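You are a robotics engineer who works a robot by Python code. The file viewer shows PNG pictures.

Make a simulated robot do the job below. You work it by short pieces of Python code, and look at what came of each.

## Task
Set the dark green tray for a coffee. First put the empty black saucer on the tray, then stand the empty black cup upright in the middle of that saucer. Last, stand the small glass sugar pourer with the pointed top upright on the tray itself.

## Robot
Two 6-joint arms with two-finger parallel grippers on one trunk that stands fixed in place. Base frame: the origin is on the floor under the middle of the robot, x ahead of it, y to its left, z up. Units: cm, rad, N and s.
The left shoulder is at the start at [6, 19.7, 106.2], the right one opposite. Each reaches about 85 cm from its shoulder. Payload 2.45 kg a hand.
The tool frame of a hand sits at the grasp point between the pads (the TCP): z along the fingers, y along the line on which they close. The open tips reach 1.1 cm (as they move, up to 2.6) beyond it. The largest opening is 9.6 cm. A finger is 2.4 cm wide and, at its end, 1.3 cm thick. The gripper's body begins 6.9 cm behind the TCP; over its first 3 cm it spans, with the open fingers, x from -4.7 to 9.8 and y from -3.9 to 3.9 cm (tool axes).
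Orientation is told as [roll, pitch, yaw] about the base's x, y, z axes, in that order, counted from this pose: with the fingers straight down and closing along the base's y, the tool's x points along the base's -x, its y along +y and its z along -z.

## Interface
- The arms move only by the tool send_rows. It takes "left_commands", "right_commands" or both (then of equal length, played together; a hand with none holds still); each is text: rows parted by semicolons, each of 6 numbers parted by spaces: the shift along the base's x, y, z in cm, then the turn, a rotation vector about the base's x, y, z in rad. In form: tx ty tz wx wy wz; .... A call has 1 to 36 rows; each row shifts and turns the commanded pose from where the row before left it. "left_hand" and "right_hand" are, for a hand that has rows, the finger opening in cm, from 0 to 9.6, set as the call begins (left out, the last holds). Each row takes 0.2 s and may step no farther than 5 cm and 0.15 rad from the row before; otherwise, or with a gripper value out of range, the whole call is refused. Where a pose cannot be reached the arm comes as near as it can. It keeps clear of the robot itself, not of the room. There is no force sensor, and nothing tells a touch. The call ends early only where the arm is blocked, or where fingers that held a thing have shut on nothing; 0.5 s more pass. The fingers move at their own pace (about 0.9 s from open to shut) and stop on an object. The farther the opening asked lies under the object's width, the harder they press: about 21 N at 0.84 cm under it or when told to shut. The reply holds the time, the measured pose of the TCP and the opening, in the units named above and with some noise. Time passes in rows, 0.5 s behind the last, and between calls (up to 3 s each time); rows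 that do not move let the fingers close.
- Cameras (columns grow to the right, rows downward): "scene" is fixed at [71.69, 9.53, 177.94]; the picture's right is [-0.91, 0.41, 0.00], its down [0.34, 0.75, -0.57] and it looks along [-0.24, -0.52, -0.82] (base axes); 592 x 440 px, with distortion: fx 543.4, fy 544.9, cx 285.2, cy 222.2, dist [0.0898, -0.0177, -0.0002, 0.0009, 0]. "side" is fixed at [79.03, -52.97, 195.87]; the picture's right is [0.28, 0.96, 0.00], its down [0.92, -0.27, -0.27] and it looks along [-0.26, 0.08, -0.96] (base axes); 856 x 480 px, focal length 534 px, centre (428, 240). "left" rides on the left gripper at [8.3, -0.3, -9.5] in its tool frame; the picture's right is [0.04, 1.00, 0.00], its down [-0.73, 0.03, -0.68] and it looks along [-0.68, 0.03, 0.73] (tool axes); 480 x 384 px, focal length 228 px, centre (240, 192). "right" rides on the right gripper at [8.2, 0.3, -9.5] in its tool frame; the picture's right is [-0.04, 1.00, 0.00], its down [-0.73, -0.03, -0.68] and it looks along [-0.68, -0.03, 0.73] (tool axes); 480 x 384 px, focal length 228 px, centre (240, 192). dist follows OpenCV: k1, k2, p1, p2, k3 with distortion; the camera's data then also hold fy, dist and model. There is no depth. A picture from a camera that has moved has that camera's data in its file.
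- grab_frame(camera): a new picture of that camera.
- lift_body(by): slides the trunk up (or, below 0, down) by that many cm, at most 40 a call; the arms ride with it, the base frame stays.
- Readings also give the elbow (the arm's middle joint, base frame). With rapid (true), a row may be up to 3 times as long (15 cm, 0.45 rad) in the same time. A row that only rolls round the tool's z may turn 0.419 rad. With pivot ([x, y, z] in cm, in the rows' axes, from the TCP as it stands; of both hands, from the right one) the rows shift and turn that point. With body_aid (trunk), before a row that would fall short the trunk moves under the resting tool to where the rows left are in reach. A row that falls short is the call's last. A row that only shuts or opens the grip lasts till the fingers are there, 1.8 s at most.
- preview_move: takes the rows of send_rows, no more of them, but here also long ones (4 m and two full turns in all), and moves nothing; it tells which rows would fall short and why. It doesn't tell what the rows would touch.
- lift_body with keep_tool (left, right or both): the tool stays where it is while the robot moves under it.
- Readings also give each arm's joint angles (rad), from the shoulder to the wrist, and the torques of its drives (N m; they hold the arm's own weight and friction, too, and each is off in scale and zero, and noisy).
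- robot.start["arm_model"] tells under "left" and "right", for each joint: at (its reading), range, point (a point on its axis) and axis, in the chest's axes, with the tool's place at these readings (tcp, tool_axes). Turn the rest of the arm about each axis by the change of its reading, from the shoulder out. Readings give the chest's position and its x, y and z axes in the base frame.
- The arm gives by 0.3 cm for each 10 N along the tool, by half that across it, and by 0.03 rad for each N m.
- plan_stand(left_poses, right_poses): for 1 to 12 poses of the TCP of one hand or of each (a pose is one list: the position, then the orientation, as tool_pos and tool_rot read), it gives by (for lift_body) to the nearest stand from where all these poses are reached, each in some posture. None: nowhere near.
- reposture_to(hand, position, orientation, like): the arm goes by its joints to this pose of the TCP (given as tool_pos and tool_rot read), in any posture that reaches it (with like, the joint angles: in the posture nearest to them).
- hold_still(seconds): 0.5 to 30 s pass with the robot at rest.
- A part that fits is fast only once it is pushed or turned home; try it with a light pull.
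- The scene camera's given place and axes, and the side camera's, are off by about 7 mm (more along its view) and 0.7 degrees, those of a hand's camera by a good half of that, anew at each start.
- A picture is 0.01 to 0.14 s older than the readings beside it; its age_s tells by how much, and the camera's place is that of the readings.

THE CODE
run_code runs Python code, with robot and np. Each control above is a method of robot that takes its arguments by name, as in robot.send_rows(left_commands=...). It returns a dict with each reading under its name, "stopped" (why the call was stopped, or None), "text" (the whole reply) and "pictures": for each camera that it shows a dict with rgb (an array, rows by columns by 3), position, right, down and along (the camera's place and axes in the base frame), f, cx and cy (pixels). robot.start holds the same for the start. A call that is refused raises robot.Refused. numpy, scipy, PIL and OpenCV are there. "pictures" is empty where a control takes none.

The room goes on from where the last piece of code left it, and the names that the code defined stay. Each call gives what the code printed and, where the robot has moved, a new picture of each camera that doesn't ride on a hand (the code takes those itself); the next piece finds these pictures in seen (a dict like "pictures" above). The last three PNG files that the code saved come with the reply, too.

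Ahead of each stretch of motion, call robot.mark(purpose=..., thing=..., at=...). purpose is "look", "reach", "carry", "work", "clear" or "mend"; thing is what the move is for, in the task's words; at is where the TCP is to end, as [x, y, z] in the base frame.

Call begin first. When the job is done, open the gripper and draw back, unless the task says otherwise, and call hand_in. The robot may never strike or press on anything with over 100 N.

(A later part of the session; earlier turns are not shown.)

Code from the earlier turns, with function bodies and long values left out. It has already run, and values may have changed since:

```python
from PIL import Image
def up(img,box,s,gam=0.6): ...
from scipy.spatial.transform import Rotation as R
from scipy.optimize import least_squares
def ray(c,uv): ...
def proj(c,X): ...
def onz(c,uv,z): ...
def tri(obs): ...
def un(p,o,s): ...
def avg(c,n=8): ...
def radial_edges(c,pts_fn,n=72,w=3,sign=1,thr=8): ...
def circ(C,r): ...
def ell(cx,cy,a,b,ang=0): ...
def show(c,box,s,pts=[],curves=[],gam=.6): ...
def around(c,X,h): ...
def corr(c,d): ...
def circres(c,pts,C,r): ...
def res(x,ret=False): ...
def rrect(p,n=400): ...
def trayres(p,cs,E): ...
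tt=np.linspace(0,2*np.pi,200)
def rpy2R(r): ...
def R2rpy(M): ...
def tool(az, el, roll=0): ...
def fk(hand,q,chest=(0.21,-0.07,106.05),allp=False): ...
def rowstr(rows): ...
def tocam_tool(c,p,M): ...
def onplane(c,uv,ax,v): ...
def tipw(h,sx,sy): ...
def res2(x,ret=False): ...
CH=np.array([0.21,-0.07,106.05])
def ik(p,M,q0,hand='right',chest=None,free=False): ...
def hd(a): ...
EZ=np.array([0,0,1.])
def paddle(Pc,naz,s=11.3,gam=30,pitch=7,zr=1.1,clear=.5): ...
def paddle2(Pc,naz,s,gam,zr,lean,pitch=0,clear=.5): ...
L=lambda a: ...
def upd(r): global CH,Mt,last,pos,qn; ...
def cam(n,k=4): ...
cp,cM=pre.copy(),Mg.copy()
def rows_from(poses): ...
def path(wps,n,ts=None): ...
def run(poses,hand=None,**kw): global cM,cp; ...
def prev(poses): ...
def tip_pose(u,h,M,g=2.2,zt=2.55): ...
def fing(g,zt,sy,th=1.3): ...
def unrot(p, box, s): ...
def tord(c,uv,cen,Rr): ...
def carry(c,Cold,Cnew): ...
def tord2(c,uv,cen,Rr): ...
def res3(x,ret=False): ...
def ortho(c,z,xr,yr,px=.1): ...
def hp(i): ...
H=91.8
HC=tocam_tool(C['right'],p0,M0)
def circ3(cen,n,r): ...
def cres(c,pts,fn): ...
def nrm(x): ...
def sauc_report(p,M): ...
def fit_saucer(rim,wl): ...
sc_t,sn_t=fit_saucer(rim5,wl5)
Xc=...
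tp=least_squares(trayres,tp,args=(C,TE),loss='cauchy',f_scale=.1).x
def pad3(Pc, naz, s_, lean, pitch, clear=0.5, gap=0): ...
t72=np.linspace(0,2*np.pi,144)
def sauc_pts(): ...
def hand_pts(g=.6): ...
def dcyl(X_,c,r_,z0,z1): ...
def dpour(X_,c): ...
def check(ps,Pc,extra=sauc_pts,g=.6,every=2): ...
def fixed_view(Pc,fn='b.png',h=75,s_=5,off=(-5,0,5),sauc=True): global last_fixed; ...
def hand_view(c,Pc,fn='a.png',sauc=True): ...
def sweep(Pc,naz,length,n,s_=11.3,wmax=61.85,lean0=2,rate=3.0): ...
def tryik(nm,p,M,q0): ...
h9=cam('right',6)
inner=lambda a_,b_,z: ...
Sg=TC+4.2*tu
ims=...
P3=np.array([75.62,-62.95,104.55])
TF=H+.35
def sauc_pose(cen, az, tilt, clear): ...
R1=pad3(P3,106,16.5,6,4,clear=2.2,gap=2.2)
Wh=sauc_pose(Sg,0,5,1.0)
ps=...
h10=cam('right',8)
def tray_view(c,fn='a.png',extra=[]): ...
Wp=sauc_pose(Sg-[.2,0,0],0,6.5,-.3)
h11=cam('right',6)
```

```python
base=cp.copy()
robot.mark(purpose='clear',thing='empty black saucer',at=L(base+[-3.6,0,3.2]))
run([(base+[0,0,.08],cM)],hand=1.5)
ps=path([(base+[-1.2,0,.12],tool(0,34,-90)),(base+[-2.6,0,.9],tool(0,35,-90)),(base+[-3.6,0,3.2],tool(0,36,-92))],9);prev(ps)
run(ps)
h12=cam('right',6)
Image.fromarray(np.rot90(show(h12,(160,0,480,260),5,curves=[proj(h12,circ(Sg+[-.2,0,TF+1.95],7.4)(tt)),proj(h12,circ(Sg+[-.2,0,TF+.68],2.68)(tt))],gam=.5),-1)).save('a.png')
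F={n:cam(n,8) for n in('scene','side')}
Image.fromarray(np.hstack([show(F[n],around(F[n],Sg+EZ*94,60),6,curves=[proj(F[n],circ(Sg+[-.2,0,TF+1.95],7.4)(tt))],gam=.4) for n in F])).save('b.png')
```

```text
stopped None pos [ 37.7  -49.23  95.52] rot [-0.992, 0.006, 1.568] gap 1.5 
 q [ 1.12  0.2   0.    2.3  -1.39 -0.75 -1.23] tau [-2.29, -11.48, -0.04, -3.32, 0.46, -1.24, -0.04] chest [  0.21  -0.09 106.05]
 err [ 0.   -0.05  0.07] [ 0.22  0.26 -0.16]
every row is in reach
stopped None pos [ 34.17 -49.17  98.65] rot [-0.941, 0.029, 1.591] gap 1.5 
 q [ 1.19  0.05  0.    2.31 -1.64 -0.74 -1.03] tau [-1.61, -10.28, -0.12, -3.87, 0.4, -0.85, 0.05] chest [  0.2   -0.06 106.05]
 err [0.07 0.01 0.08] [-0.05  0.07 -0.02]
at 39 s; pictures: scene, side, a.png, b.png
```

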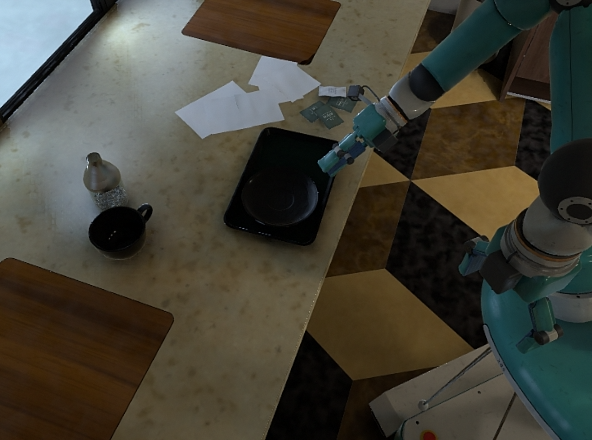

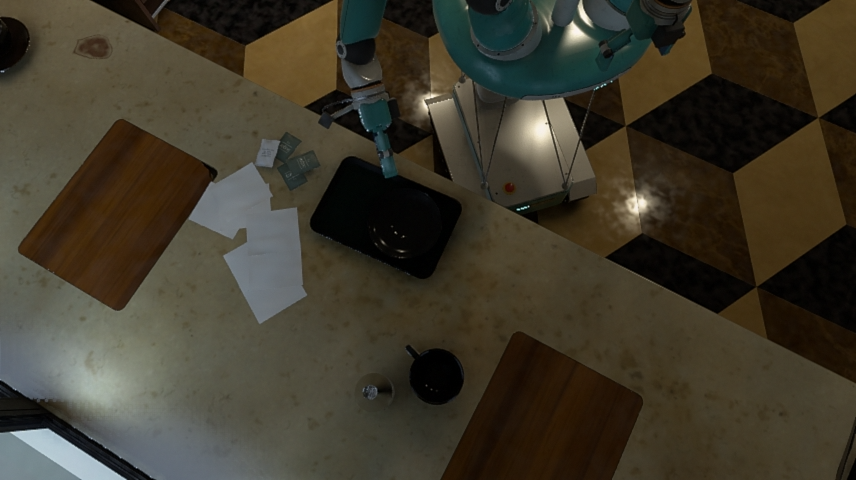

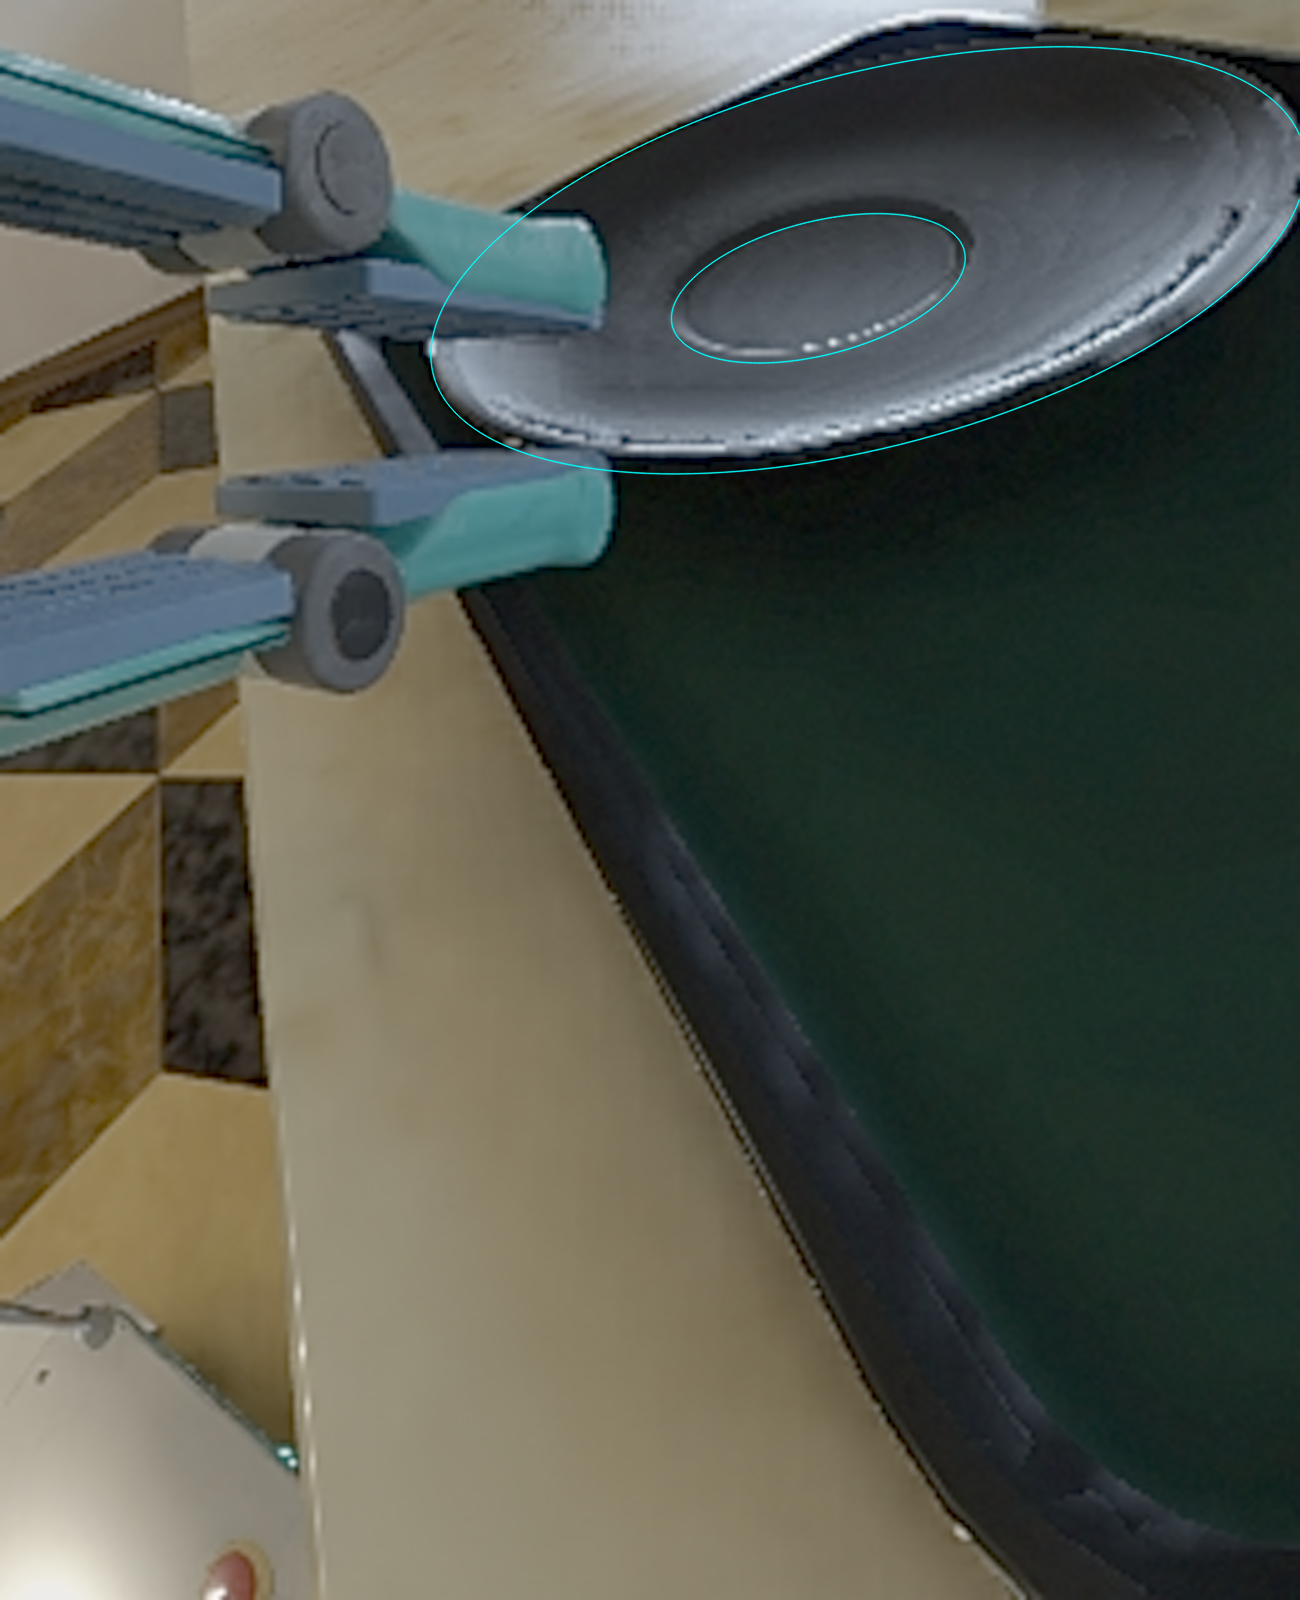

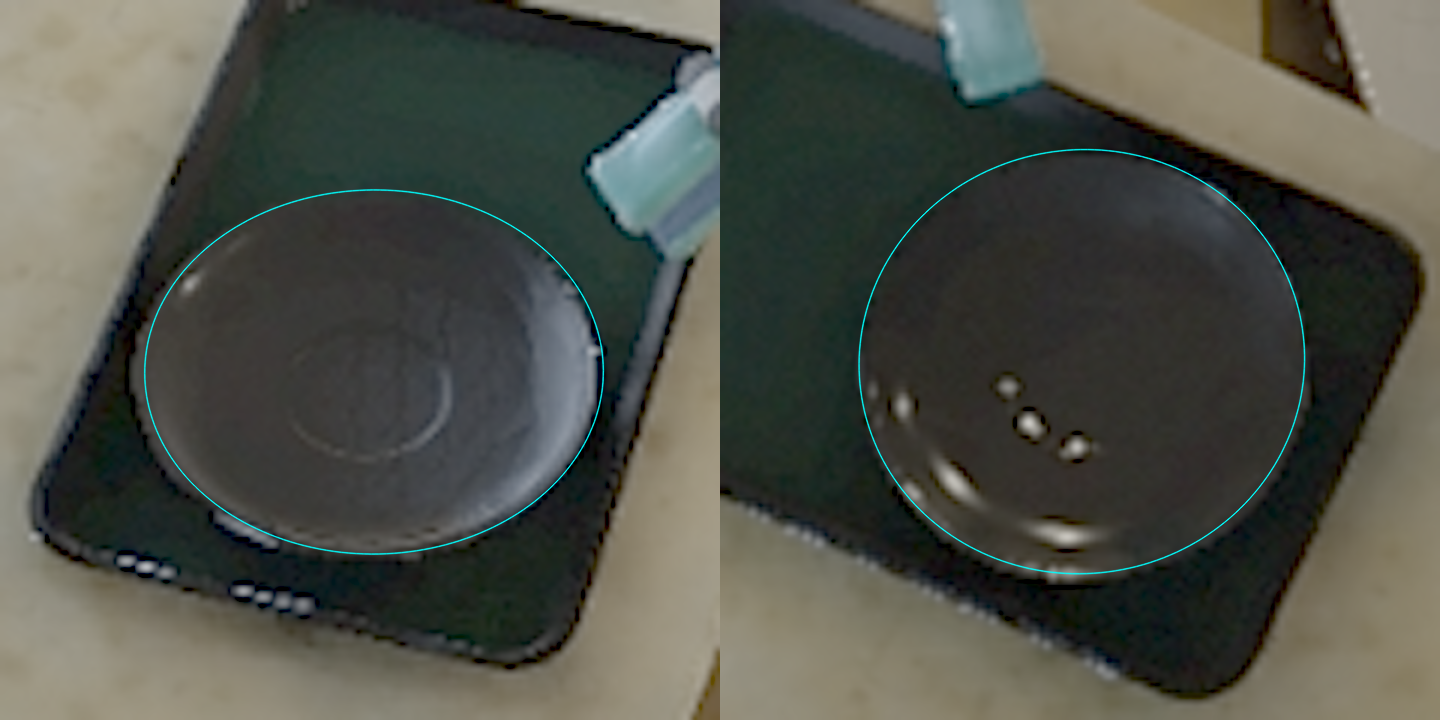

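```python
b12=(160,0,480,260)
wl12=np.array([unrot(p,b12,5) for p in [(690,338),(740,353),(808,347),(876,329),(925,303),(962,255),(945,218),(880,205),(800,219),(730,250),(683,295)]])
rim12=np.array([unrot(p,b12,5) for p in [(430,352),(445,400),(480,428),(850,70),(940,52),(1270,92),(1290,200)]])
s=least_squares(lambda x:np.r_[circres(h12,wl12,[x[0],x[1],x[2]-1.27],2.68),circres(h12,rim12,x,7.4)],[45.7,-49.2,94.1]);print('hand cam',s.x,np.std(s.fun));SS=s.x.copy()
bs=around(F['scene'],Sg+EZ*94,60);bd=around(F['side'],Sg+EZ*94,60)
ws=np.array([un(p,bs[:2],6) for p in [(446,385),(440,425),(410,450),(360,459),(320,447),(298,422),(300,358)]])
rs=np.array([un((p[0]-720,p[1]),bd[:2],6) for p in [(862,370),(1070,586),(1310,385),(1085,156),(905,505),(1240,530)]])
s=least_squares(lambda x:np.r_[circres(F['scene'],ws,[x[0],x[1],x[2]-1.27],2.68),circres(F['side'],rs,x,7.4)],[45.7,-49.2,94.1]);print('fixed',s.x,np.std(s.fun))
def cup_grasp(c,az,el,depth=2.3,lean=4):
    M=R.from_rotvec(hd(az)*np.radians(-lean)).as_matrix()@tool(az,el,-180)
    low=np.array([-1.2,0,2.6])  # lowest pad corner
    mid=np.array([-.2,0,1.5])
    p=np.r_[c[:2],0]+hd(az+90)*4.42-M@mid;p[2]=c[2]-depth-(M@low)[2]
    return p,M
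for el in(32,36,40):
  for az in(0,6,12):
    p,M=cup_grasp(Xc,az,el);tryik(f'grasp {el} {az}',p,M,[.4,1.1,0,.6,-2.2,-.4,-1.2])
  for az in(-22,-16,-10):
    p,M=cup_grasp(np.r_[SS[:2],98.6],az,el);tryik(f'   place {el} {az}',p,M,[.9,.4,0,2.2,-1.2,-.6,-2.5])
print(M[:,2],M[:,1])
ims=[show(c,around(c,Xc-[0,0,3],60),6,gam=.5,curves=[proj(c,circ([Xc[0],Xc[1],z],r_)(tt)) for z,r_ in[(H,2.4),(Xc[2],4.72),(Xc[2]-2,4.55),(H+2.5,4.25)]]) for c in(h9,h10)]
Image.fromarray(np.hstack(ims)).save('a.png')
```

```text
hand cam [ 45.67 -49.19  94.17] 0.5708587004130489
fixed [ 45.86 -49.17  94.07] 0.5451957177989841
grasp 32 0 [ 74.86 -47.16  97.79] [ 0.45  0.85  0.    1.1  -2.23 -0.22 -1.48] 0.0
grasp 32 6 [ 74.4  -47.31  97.79] [ 0.48  0.86  0.    1.05 -2.23 -0.35 -1.54] 0.0
grasp 32 12 [ 73.95 -47.5   97.79] [ 0.51  0.89  0.    0.97 -2.27 -0.5  -1.57] 0.0
   place 32 -22 [ 46.26 -44.59  98.69] [ 0.56  0.18  0.    2.42  0.03 -0.64 -3.59] 0.0
   place 32 -16 [ 45.78 -44.55  98.69] [ 0.64  0.16  0.    2.41 -0.24 -0.59 -3.45] 0.0
   place 32 -10 [ 45.3  -44.57  98.69] [ 0.71  0.15  0.    2.39 -0.54 -0.57 -3.28] 0.0
grasp 36 0 [ 74.93 -47.16  97.89] [ 0.43  0.86  0.    1.03 -2.69 -0.28 -1.02] 0.0
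grasp 36 6 [ 74.47 -47.3   97.89] [ 0.46  0.87  0.    0.98 -2.54 -0.4  -1.23] 0.0
grasp 36 12 [ 74.02 -47.48  97.89] [ 0.5   0.9   0.    0.91 -2.49 -0.53 -1.34] 0.0
   place 36 -22 [ 46.33 -44.61  98.79] [ 0.54  0.15  0.    2.38  0.14 -0.52 -3.67] 0.0
   place 36 -16 [ 45.85 -44.57  98.79] [ 0.61  0.14  0.    2.38 -0.16 -0.46 -3.49] 0.0
   place 36 -10 [ 45.37 -44.57  98.79] [ 0.68  0.13  0.    2.36 -0.51 -0.44 -3.27] 0.0
grasp 40 0 [ 75.01 -47.15  97.98] [ 0.41  0.88  0.    0.94 -2.96 -0.38 -0.75] 0.0
grasp 40 6 [ 74.54 -47.28  97.98] [ 0.45  0.89  0.    0.9  -2.78 -0.47 -0.99] 0.0
grasp 40 12 [ 74.09 -47.46  97.98] [ 0.48  0.92  0.    0.82 -2.69 -0.6  -1.15] 0.0
   place 40 -22 [ 46.4  -44.64  98.88] [ 0.52  0.14  0.    2.33  0.3  -0.4  -3.81] 0.0
   place 40 -16 [ 45.92 -44.58  98.88] [ 0.58  0.12  0.    2.33 -0.05 -0.34 -3.59] 0.0
   place 40 -10 [ 45.44 -44.58  98.88] [ 0.65  0.11  0.    2.32 -0.48 -0.31 -3.27] 0.0
[ 0.75 -0.18 -0.64] [-0.17 -0.98  0.07]
at 39 s; pictures: a.png
```

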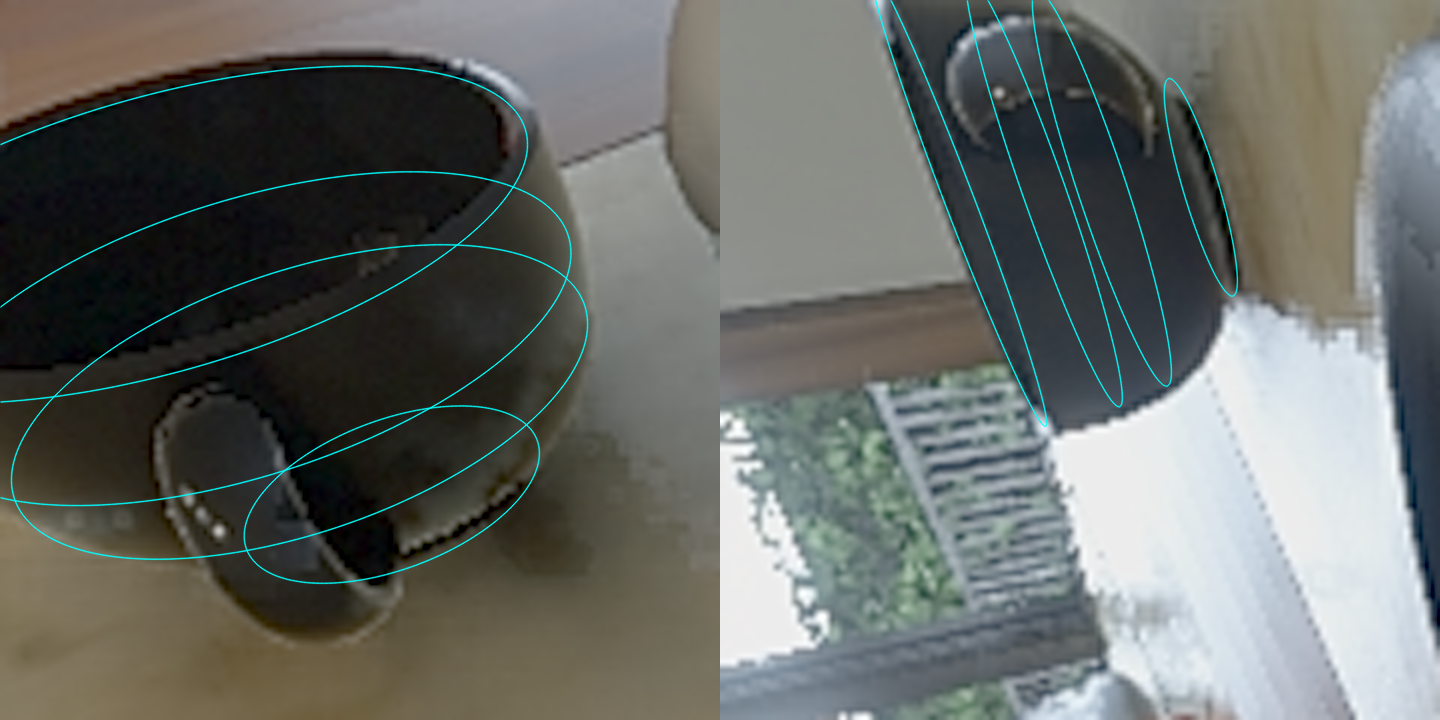

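```python
SS=np.array([45.73,-49.18,94.15]);TF=SS[2]-1.95
Xc=np.array([75.95,-51.65,97.85])
def cup_grasp(c,az,el,depth=2.3,lean=4):
    M=R.from_rotvec(hd(az)*np.radians(-lean)).as_matrix()@tool(az,el,0)
    low=np.array([1.2,0,2.6])
    p=np.zeros(3);p[2]=c[2]-depth-(M@low)[2]
    back=low-[0,0,depth/-M[2,2]];front=np.array([-1.2,0,2.6])
    mid=(back+front)/2
    p[:2]=(np.r_[c[:2],0]+hd(az+90)*4.3-M@mid)[:2]
    return p,M
CA=-22;CE=47
Gc=cup_grasp(Xc,CA,CE);qg=tryik('grasp',*Gc,[.4,1,0,.7,0,.6,0])
for az in(-50,-65):tryik('place',*cup_grasp(np.r_[SS[:2],98.7],az,CE),[.5,.2,0,2,-1.2,.6,0])
prc=Gc[0]-hd(CA)*3.0+EZ*4.5;qpc=tryik('pre',prc,Gc[1],qg)
for a_ in np.linspace(0,1,13):
    p,M=fk('right',qn+(qpc-qn)*a_,CH);X_=p+hand_pts(1.5)@M.T
    print(p,'low %.1f cup %.1f pour %.1f'%(X_[:,2].min()-H,dcyl(X_,Xc,4.8,H,Xc[2]),dpour(X_,P3)))
```

```text
grasp [ 76.93 -47.35  98.26] [ 0.29  1.06  0.    0.59 -0.57  0.68  0.24] 0.0
place [ 48.62 -45.85  99.11] [ 0.28  0.28  0.    2.09 -1.71  0.69  1.89] 0.0
place [ 49.38 -46.71  99.11] [ 0.23  0.38  0.    1.95 -1.51  0.89  1.94] 0.0
pre [ 74.15 -46.23 102.76] [ 0.26  0.85  0.    0.87 -0.66  0.63  0.35] 0.0
[ 34.26 -49.31  98.87] low 3.8 cup 33.6 pour 36.7
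[ 37.33 -53.23  98.72] low 3.7 cup 30.4 pour 32.8
[ 40.68 -56.56  98.83] low 3.8 cup 27.3 pour 28.9
[ 44.23 -59.21  99.13] low 4.0 cup 24.5 pour 24.8
[ 47.91 -61.11  99.55] low 4.4 cup 21.8 pour 21.0
[ 51.64 -62.2  100.05] low 4.8 cup 19.3 pour 17.3
[ 55.37 -62.46 100.56] low 5.3 cup 16.1 pour 13.8
[ 59.03 -61.86 101.05] low 5.8 cup 12.4 pour 10.4
[ 62.57 -60.39 101.49] low 6.3 cup 8.6 pour 7.2
[ 65.92 -58.07 101.87] low 6.7 cup 4.7 pour 4.6
[ 69.02 -54.91 102.19] low 7.2 cup 1.9 pour 4.0
[ 71.79 -50.95 102.48] low 7.6 cup 1.6 pour 6.2
[ 74.15 -46.23 102.76] low 8.1 cup 2.3 pour 10.6
at 39 s; pictures: none, as the robot has not moved
```

```python
prc=Gc[0]-hd(CA)*4.0+EZ*5.5;qpc=tryik('pre',prc,Gc[1],qg)
robot.mark(purpose='reach',thing='empty black cup',at=L(Gc[0]))
r=robot.reposture_to(hand='right',position=L(prc),orientation=L(R2rpy(Gc[1])),like=L(qpc));upd(r);cp,cM=prc.copy(),Gc[1].copy()
def cup_curves(c,cen,n=EZ):
    return [proj(c,circ3(cen-dz*n,n,r_)(tt)) for dz,r_ in[(0,4.65),(6.0,2.4)]]
h13=cam('right',8)
Image.fromarray(np.rot90(show(h13,(60,0,360,260),5,curves=cup_curves(h13,Xc),gam=.5),2)).save('a.png')
F={n:cam(n,6) for n in('scene','side')}
Image.fromarray(np.hstack([show(F[n],around(F[n],Xc+[-3,3,2],60),6,curves=cup_curves(F[n],Xc)+[proj(F[n],pos+fing(1.5,2.58,sy)@Mt.T) for sy in(1,-1)],gam=.5) for n in F])).save('b.png')
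```

```text
pre [ 73.22 -45.85 103.76] [ 0.25  0.8   0.    0.94 -0.69  0.62  0.38] 0.0
stopped None pos [ 73.23 -45.77 103.7 ] rot [-0.098, -0.746, -0.32] gap 1.5 
 q [ 0.24  0.8   0.    0.92 -0.68  0.64  0.38] tau [-5.94, -18.59, -0.06, -6.41, -0.2, -0.9, -0.02] chest [  0.23  -0.08 106.05]
at 42 s; pictures: scene, side, a.png, b.png
```

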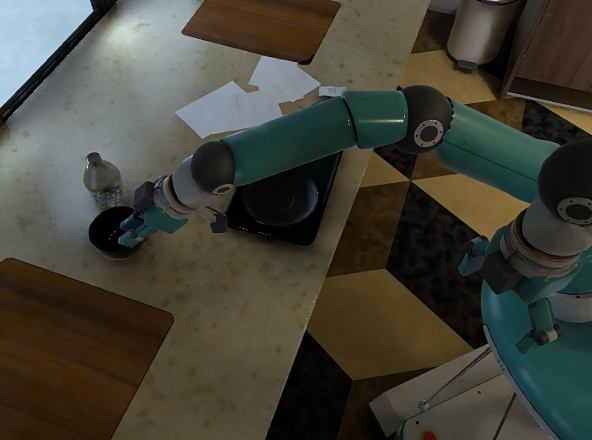

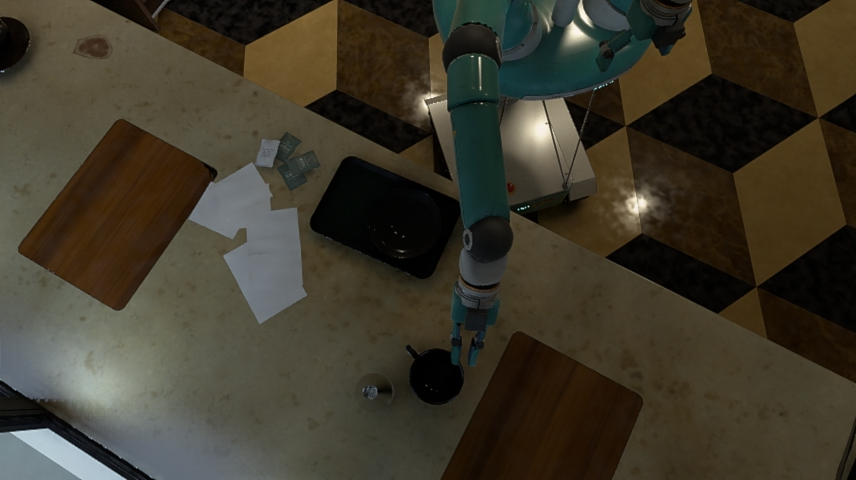

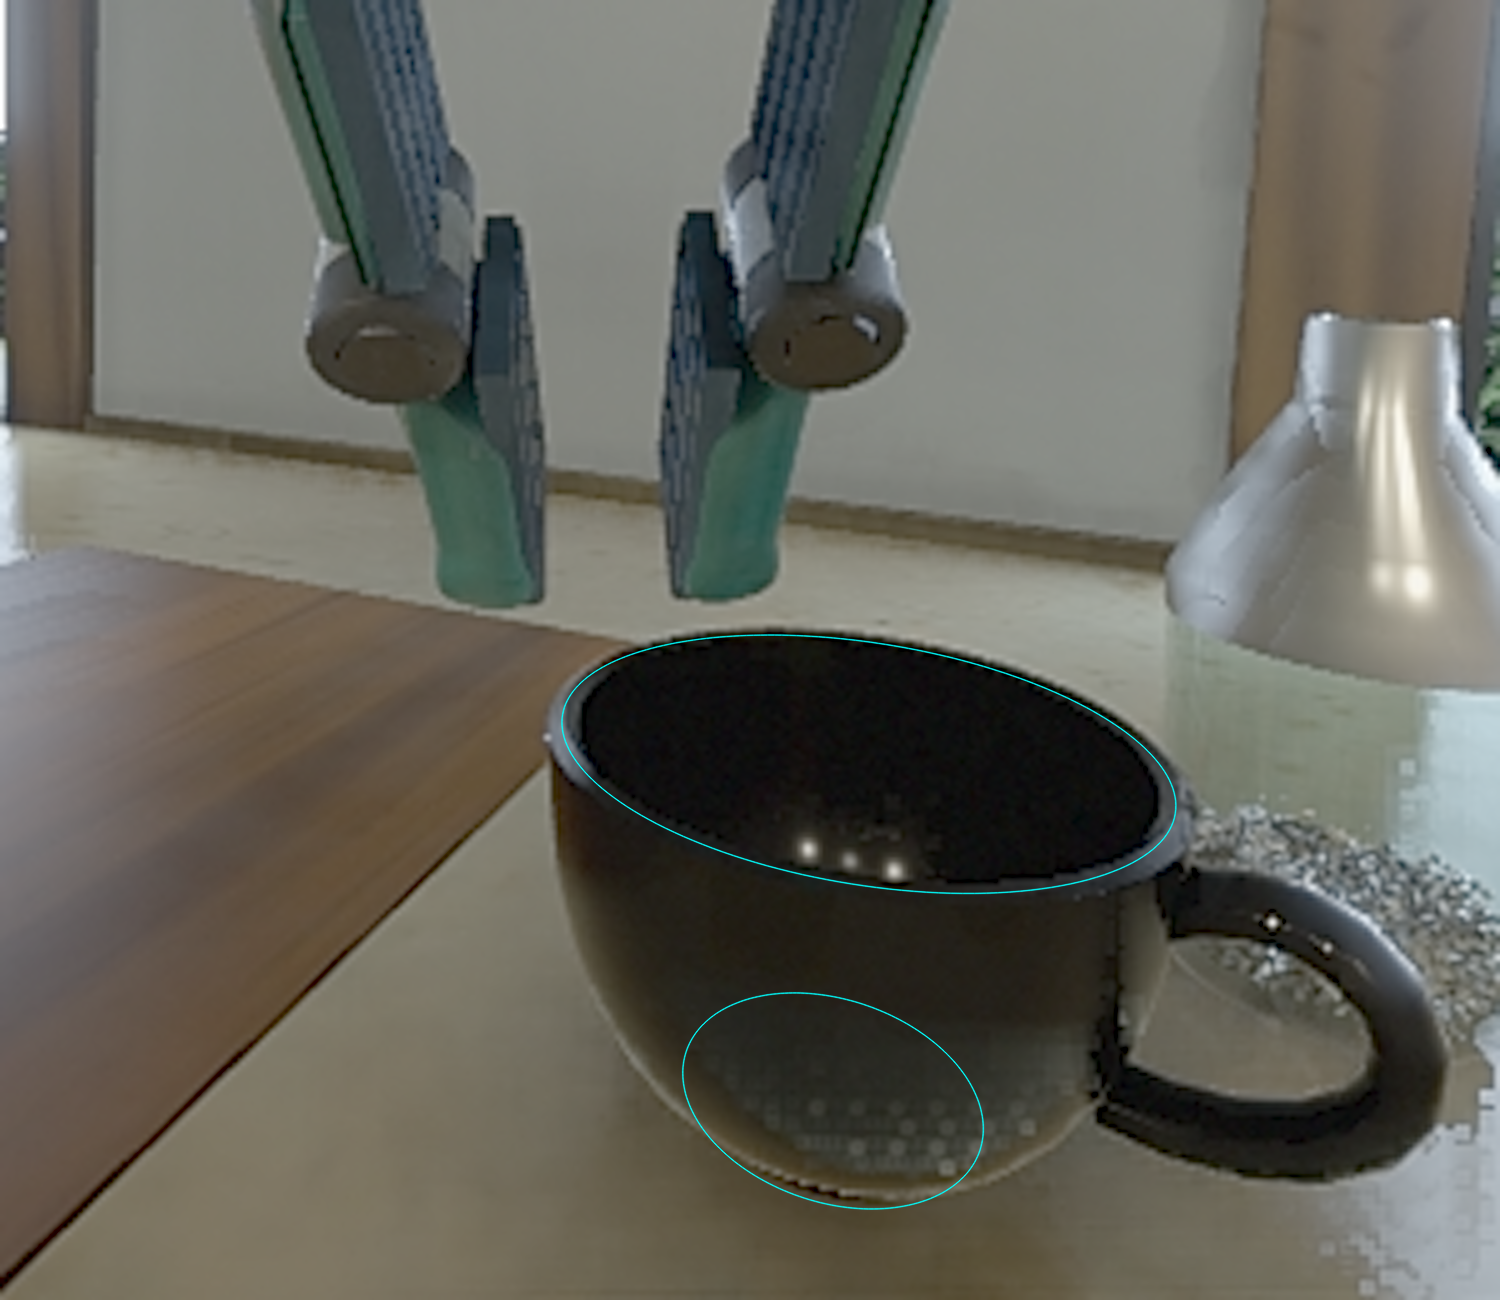

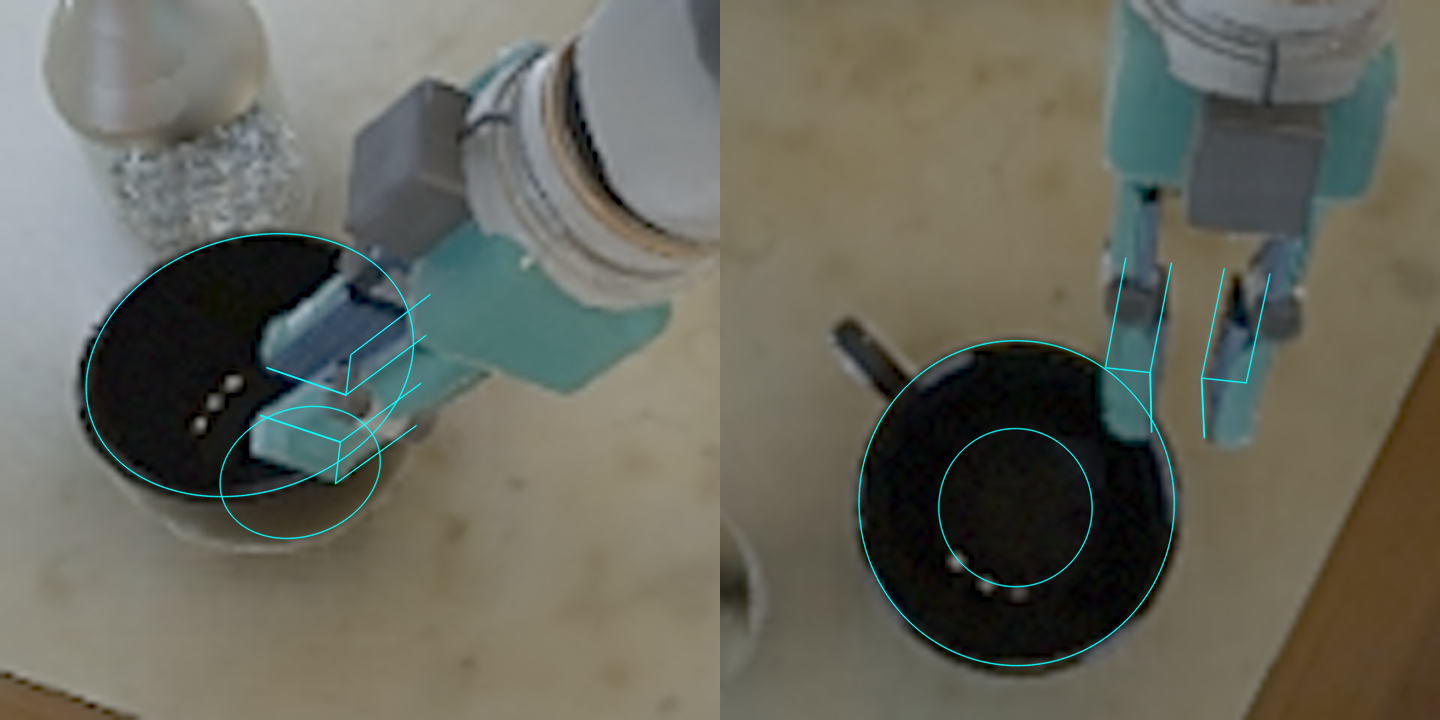

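```python
ps=path([(Gc[0]-hd(CA)*.9+EZ*2.8,Gc[1]),Gc],9);prev(ps)
run(ps,hand=2.8)
if np.linalg.norm(pos-cp)<.4:
    run([(cp,cM)],hand=0)
h14=cam('right',6)
b14=(60,0,360,260)
Image.fromarray(np.rot90(show(h14,b14,5,curves=cup_curves(h14,Xc),gam=.5),2)).save('a.png')
```

```text
every row is in reach
stopped None pos [ 76.96 -47.46  98.24] rot [-0.099, -0.745, -0.321] gap 2.79 
 q [ 0.28  1.07  0.    0.55 -0.56  0.7   0.23] tau [-6.97, -20.51, -0.12, -6.45, -0.27, -0.93, 0.07] chest [  0.25  -0.07 106.05]
 err [ 0.03 -0.11 -0.02] [-0.09  0.22 -0.26]
stopped None pos [ 76.95 -47.44  98.27] rot [-0.1, -0.745, -0.317] gap 0.88 
 q [ 0.28  1.07  0.    0.54 -0.56  0.71  0.23] tau [-7.02, -20.0, -0.07, -6.71, -0.29, -0.81, 0.09] chest [  0.24  -0.07 106.05]
 err [ 0.02 -0.09  0.01] [-0.13  0.24 -0.07]
at 45 s; pictures: scene, side, a.png
```

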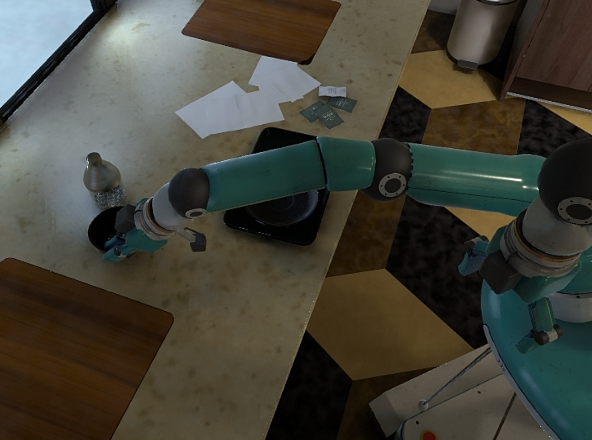

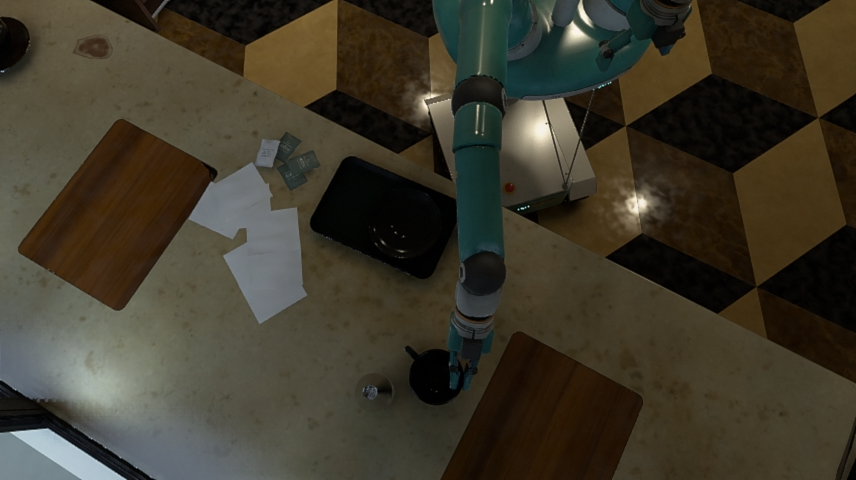

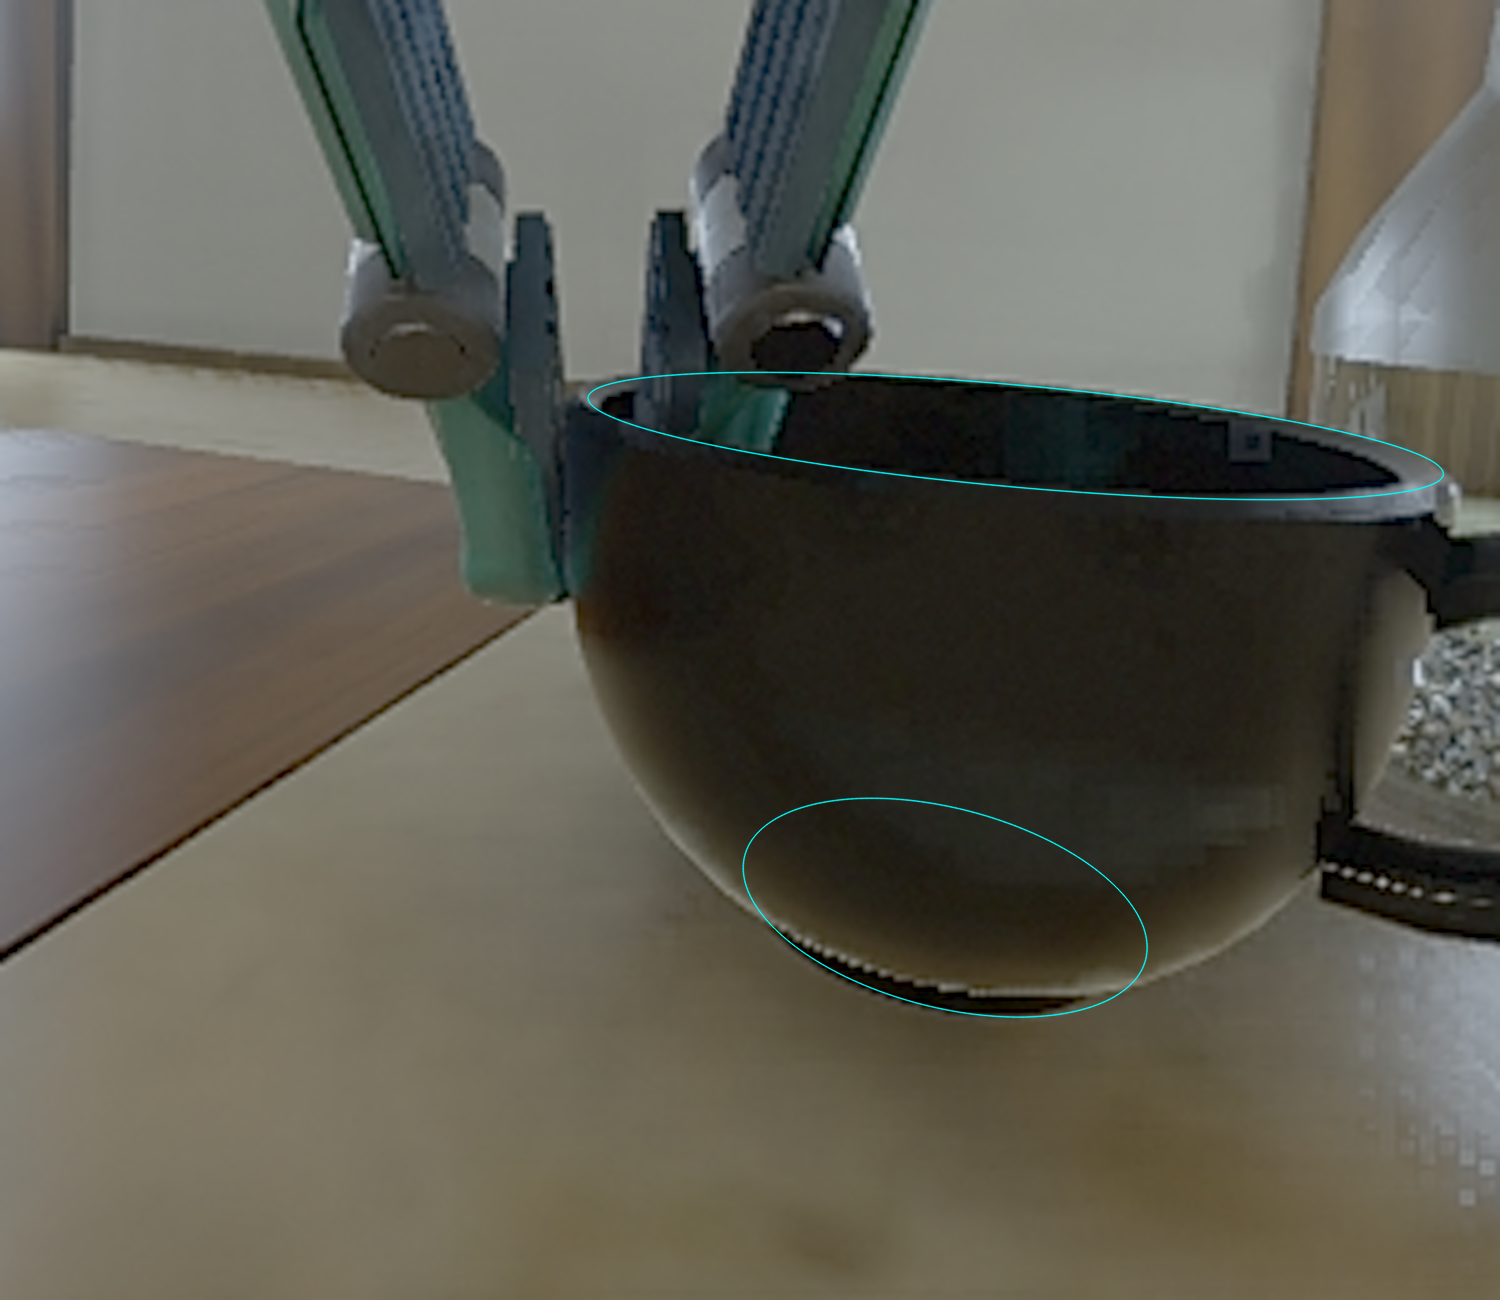

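```python
cc_t=Mt.T@(Xc-pos);cn_t=Mt.T@EZ
def cup_pts():return np.vstack([circ3(cc_t-dz*cn_t,cn_t,r_)(t72) for dz,r_ in[(0,4.8),(3.5,4.25),(6.05,2.4)]])
WZ=TF+.55
def cup_at(xy,zfoot,rot):
    M=R.from_euler('z',np.radians(rot)).as_matrix()@Gc[1]
    n=M@cn_t;ax=np.cross(n,EZ);M=R.from_rotvec(ax).as_matrix()@M
    return np.r_[xy[:2],zfoot]-M@(cc_t-6.05*cn_t),M
Wl=(cp+[-.8,.4,3.5],cM)
Wm=cup_at([60,-50],H+6.5,-18);Wn=cup_at(SS+[1.2,0,0],H+5.6,-36);Wv=cup_at(SS,WZ+2.0,-38)
ps=path([Wl,Wm,Wn,Wv],24,ts=[0,.17,.53,.87,1]);check(ps,P3,extra=cup_pts,every=3)
if 'every row' in robot.preview_move(right_commands=rowstr(rows_from(ps)))['text']:
    robot.mark(purpose='carry',thing='empty black cup',at=L(cup_at(SS,WZ,-38)[0]))
    run(ps)
    h15=cam('right',8)
    def sauc_curves(c):return [proj(c,circ(SS,7.4)(tt)),proj(c,circ(SS-[0,0,1.27],2.68)(tt))]
    b15=(40,0,360,230)
    Image.fromarray(np.rot90(show(h15,b15,5,curves=cup_curves(HC,cc_t,cn_t)+sauc_curves(h15),gam=.5),2)).save('a.png')
    F={n:cam(n,6) for n in('scene','side')}
    Image.fromarray(np.hstack([show(F[n],around(F[n],SS+[0,0,4],60),6,curves=cup_curves(F[n],pos+Mt@cc_t,Mt@cn_t)[:1]+sauc_curves(F[n])[:1],gam=.4) for n in F])).save('b.png')
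```

```text
2 [ 76.76 -47.18  99.97] [ 0.27  1.03  0.    0.59 -0.57  0.7   0.23] 0.0 low 1.7 cup -1.7 pour 3.5
5 [ 75.92 -46.91 102.  ] [ 0.26  0.96  0.    0.67 -0.59  0.7   0.26] 0.0 low 3.7 cup -2.3 pour 4.0
8 [ 71.11 -46.56 103.7 ] [ 0.24  0.74  0.    1.07 -0.85  0.62  0.62] 0.0 low 5.4 cup -0.6 pour 6.1
11 [ 63.43 -46.31 104.74] [ 0.22  0.52  0.    1.46 -1.17  0.66  1.11] 0.0 low 6.5 cup 6.4 pour 11.7
14 [ 56.74 -46.31 104.63] [ 0.21  0.38  0.    1.71 -1.34  0.74  1.44] 0.0 low 6.4 cup 13.3 pour 17.7
17 [ 51.37 -46.34 104.16] [ 0.2   0.29  0.    1.88 -1.4   0.83  1.65] 0.0 low 5.9 cup 18.1 pour 22.8
20 [ 49.54 -46.4  103.02] [ 0.21  0.28  0.    1.94 -1.44  0.85  1.75] 0.0 low 4.7 cup 19.7 pour 24.5
23 [ 49.11 -46.47 101.22] [ 0.23  0.3   0.    1.98 -1.5   0.84  1.83] 0.0 low 2.9 cup 19.8 pour 24.8
max step 2.675133998474929 0.06320914037409571
every row is in reach
stopped None pos [ 49.13 -46.5  101.33] rot [-0.101, -0.749, -0.98] gap 0.86 
 q [ 0.23  0.3   0.    1.97 -1.49  0.84  1.82] tau [-4.13, -12.88, -0.08, -5.83, -1.05, 0.52, -0.08] chest [  0.24  -0.09 106.05]
 err [ 0.02 -0.03  0.11] [-0.21 -0.09 -0.09]
at 50 s; pictures: scene, side, a.png, b.png
```

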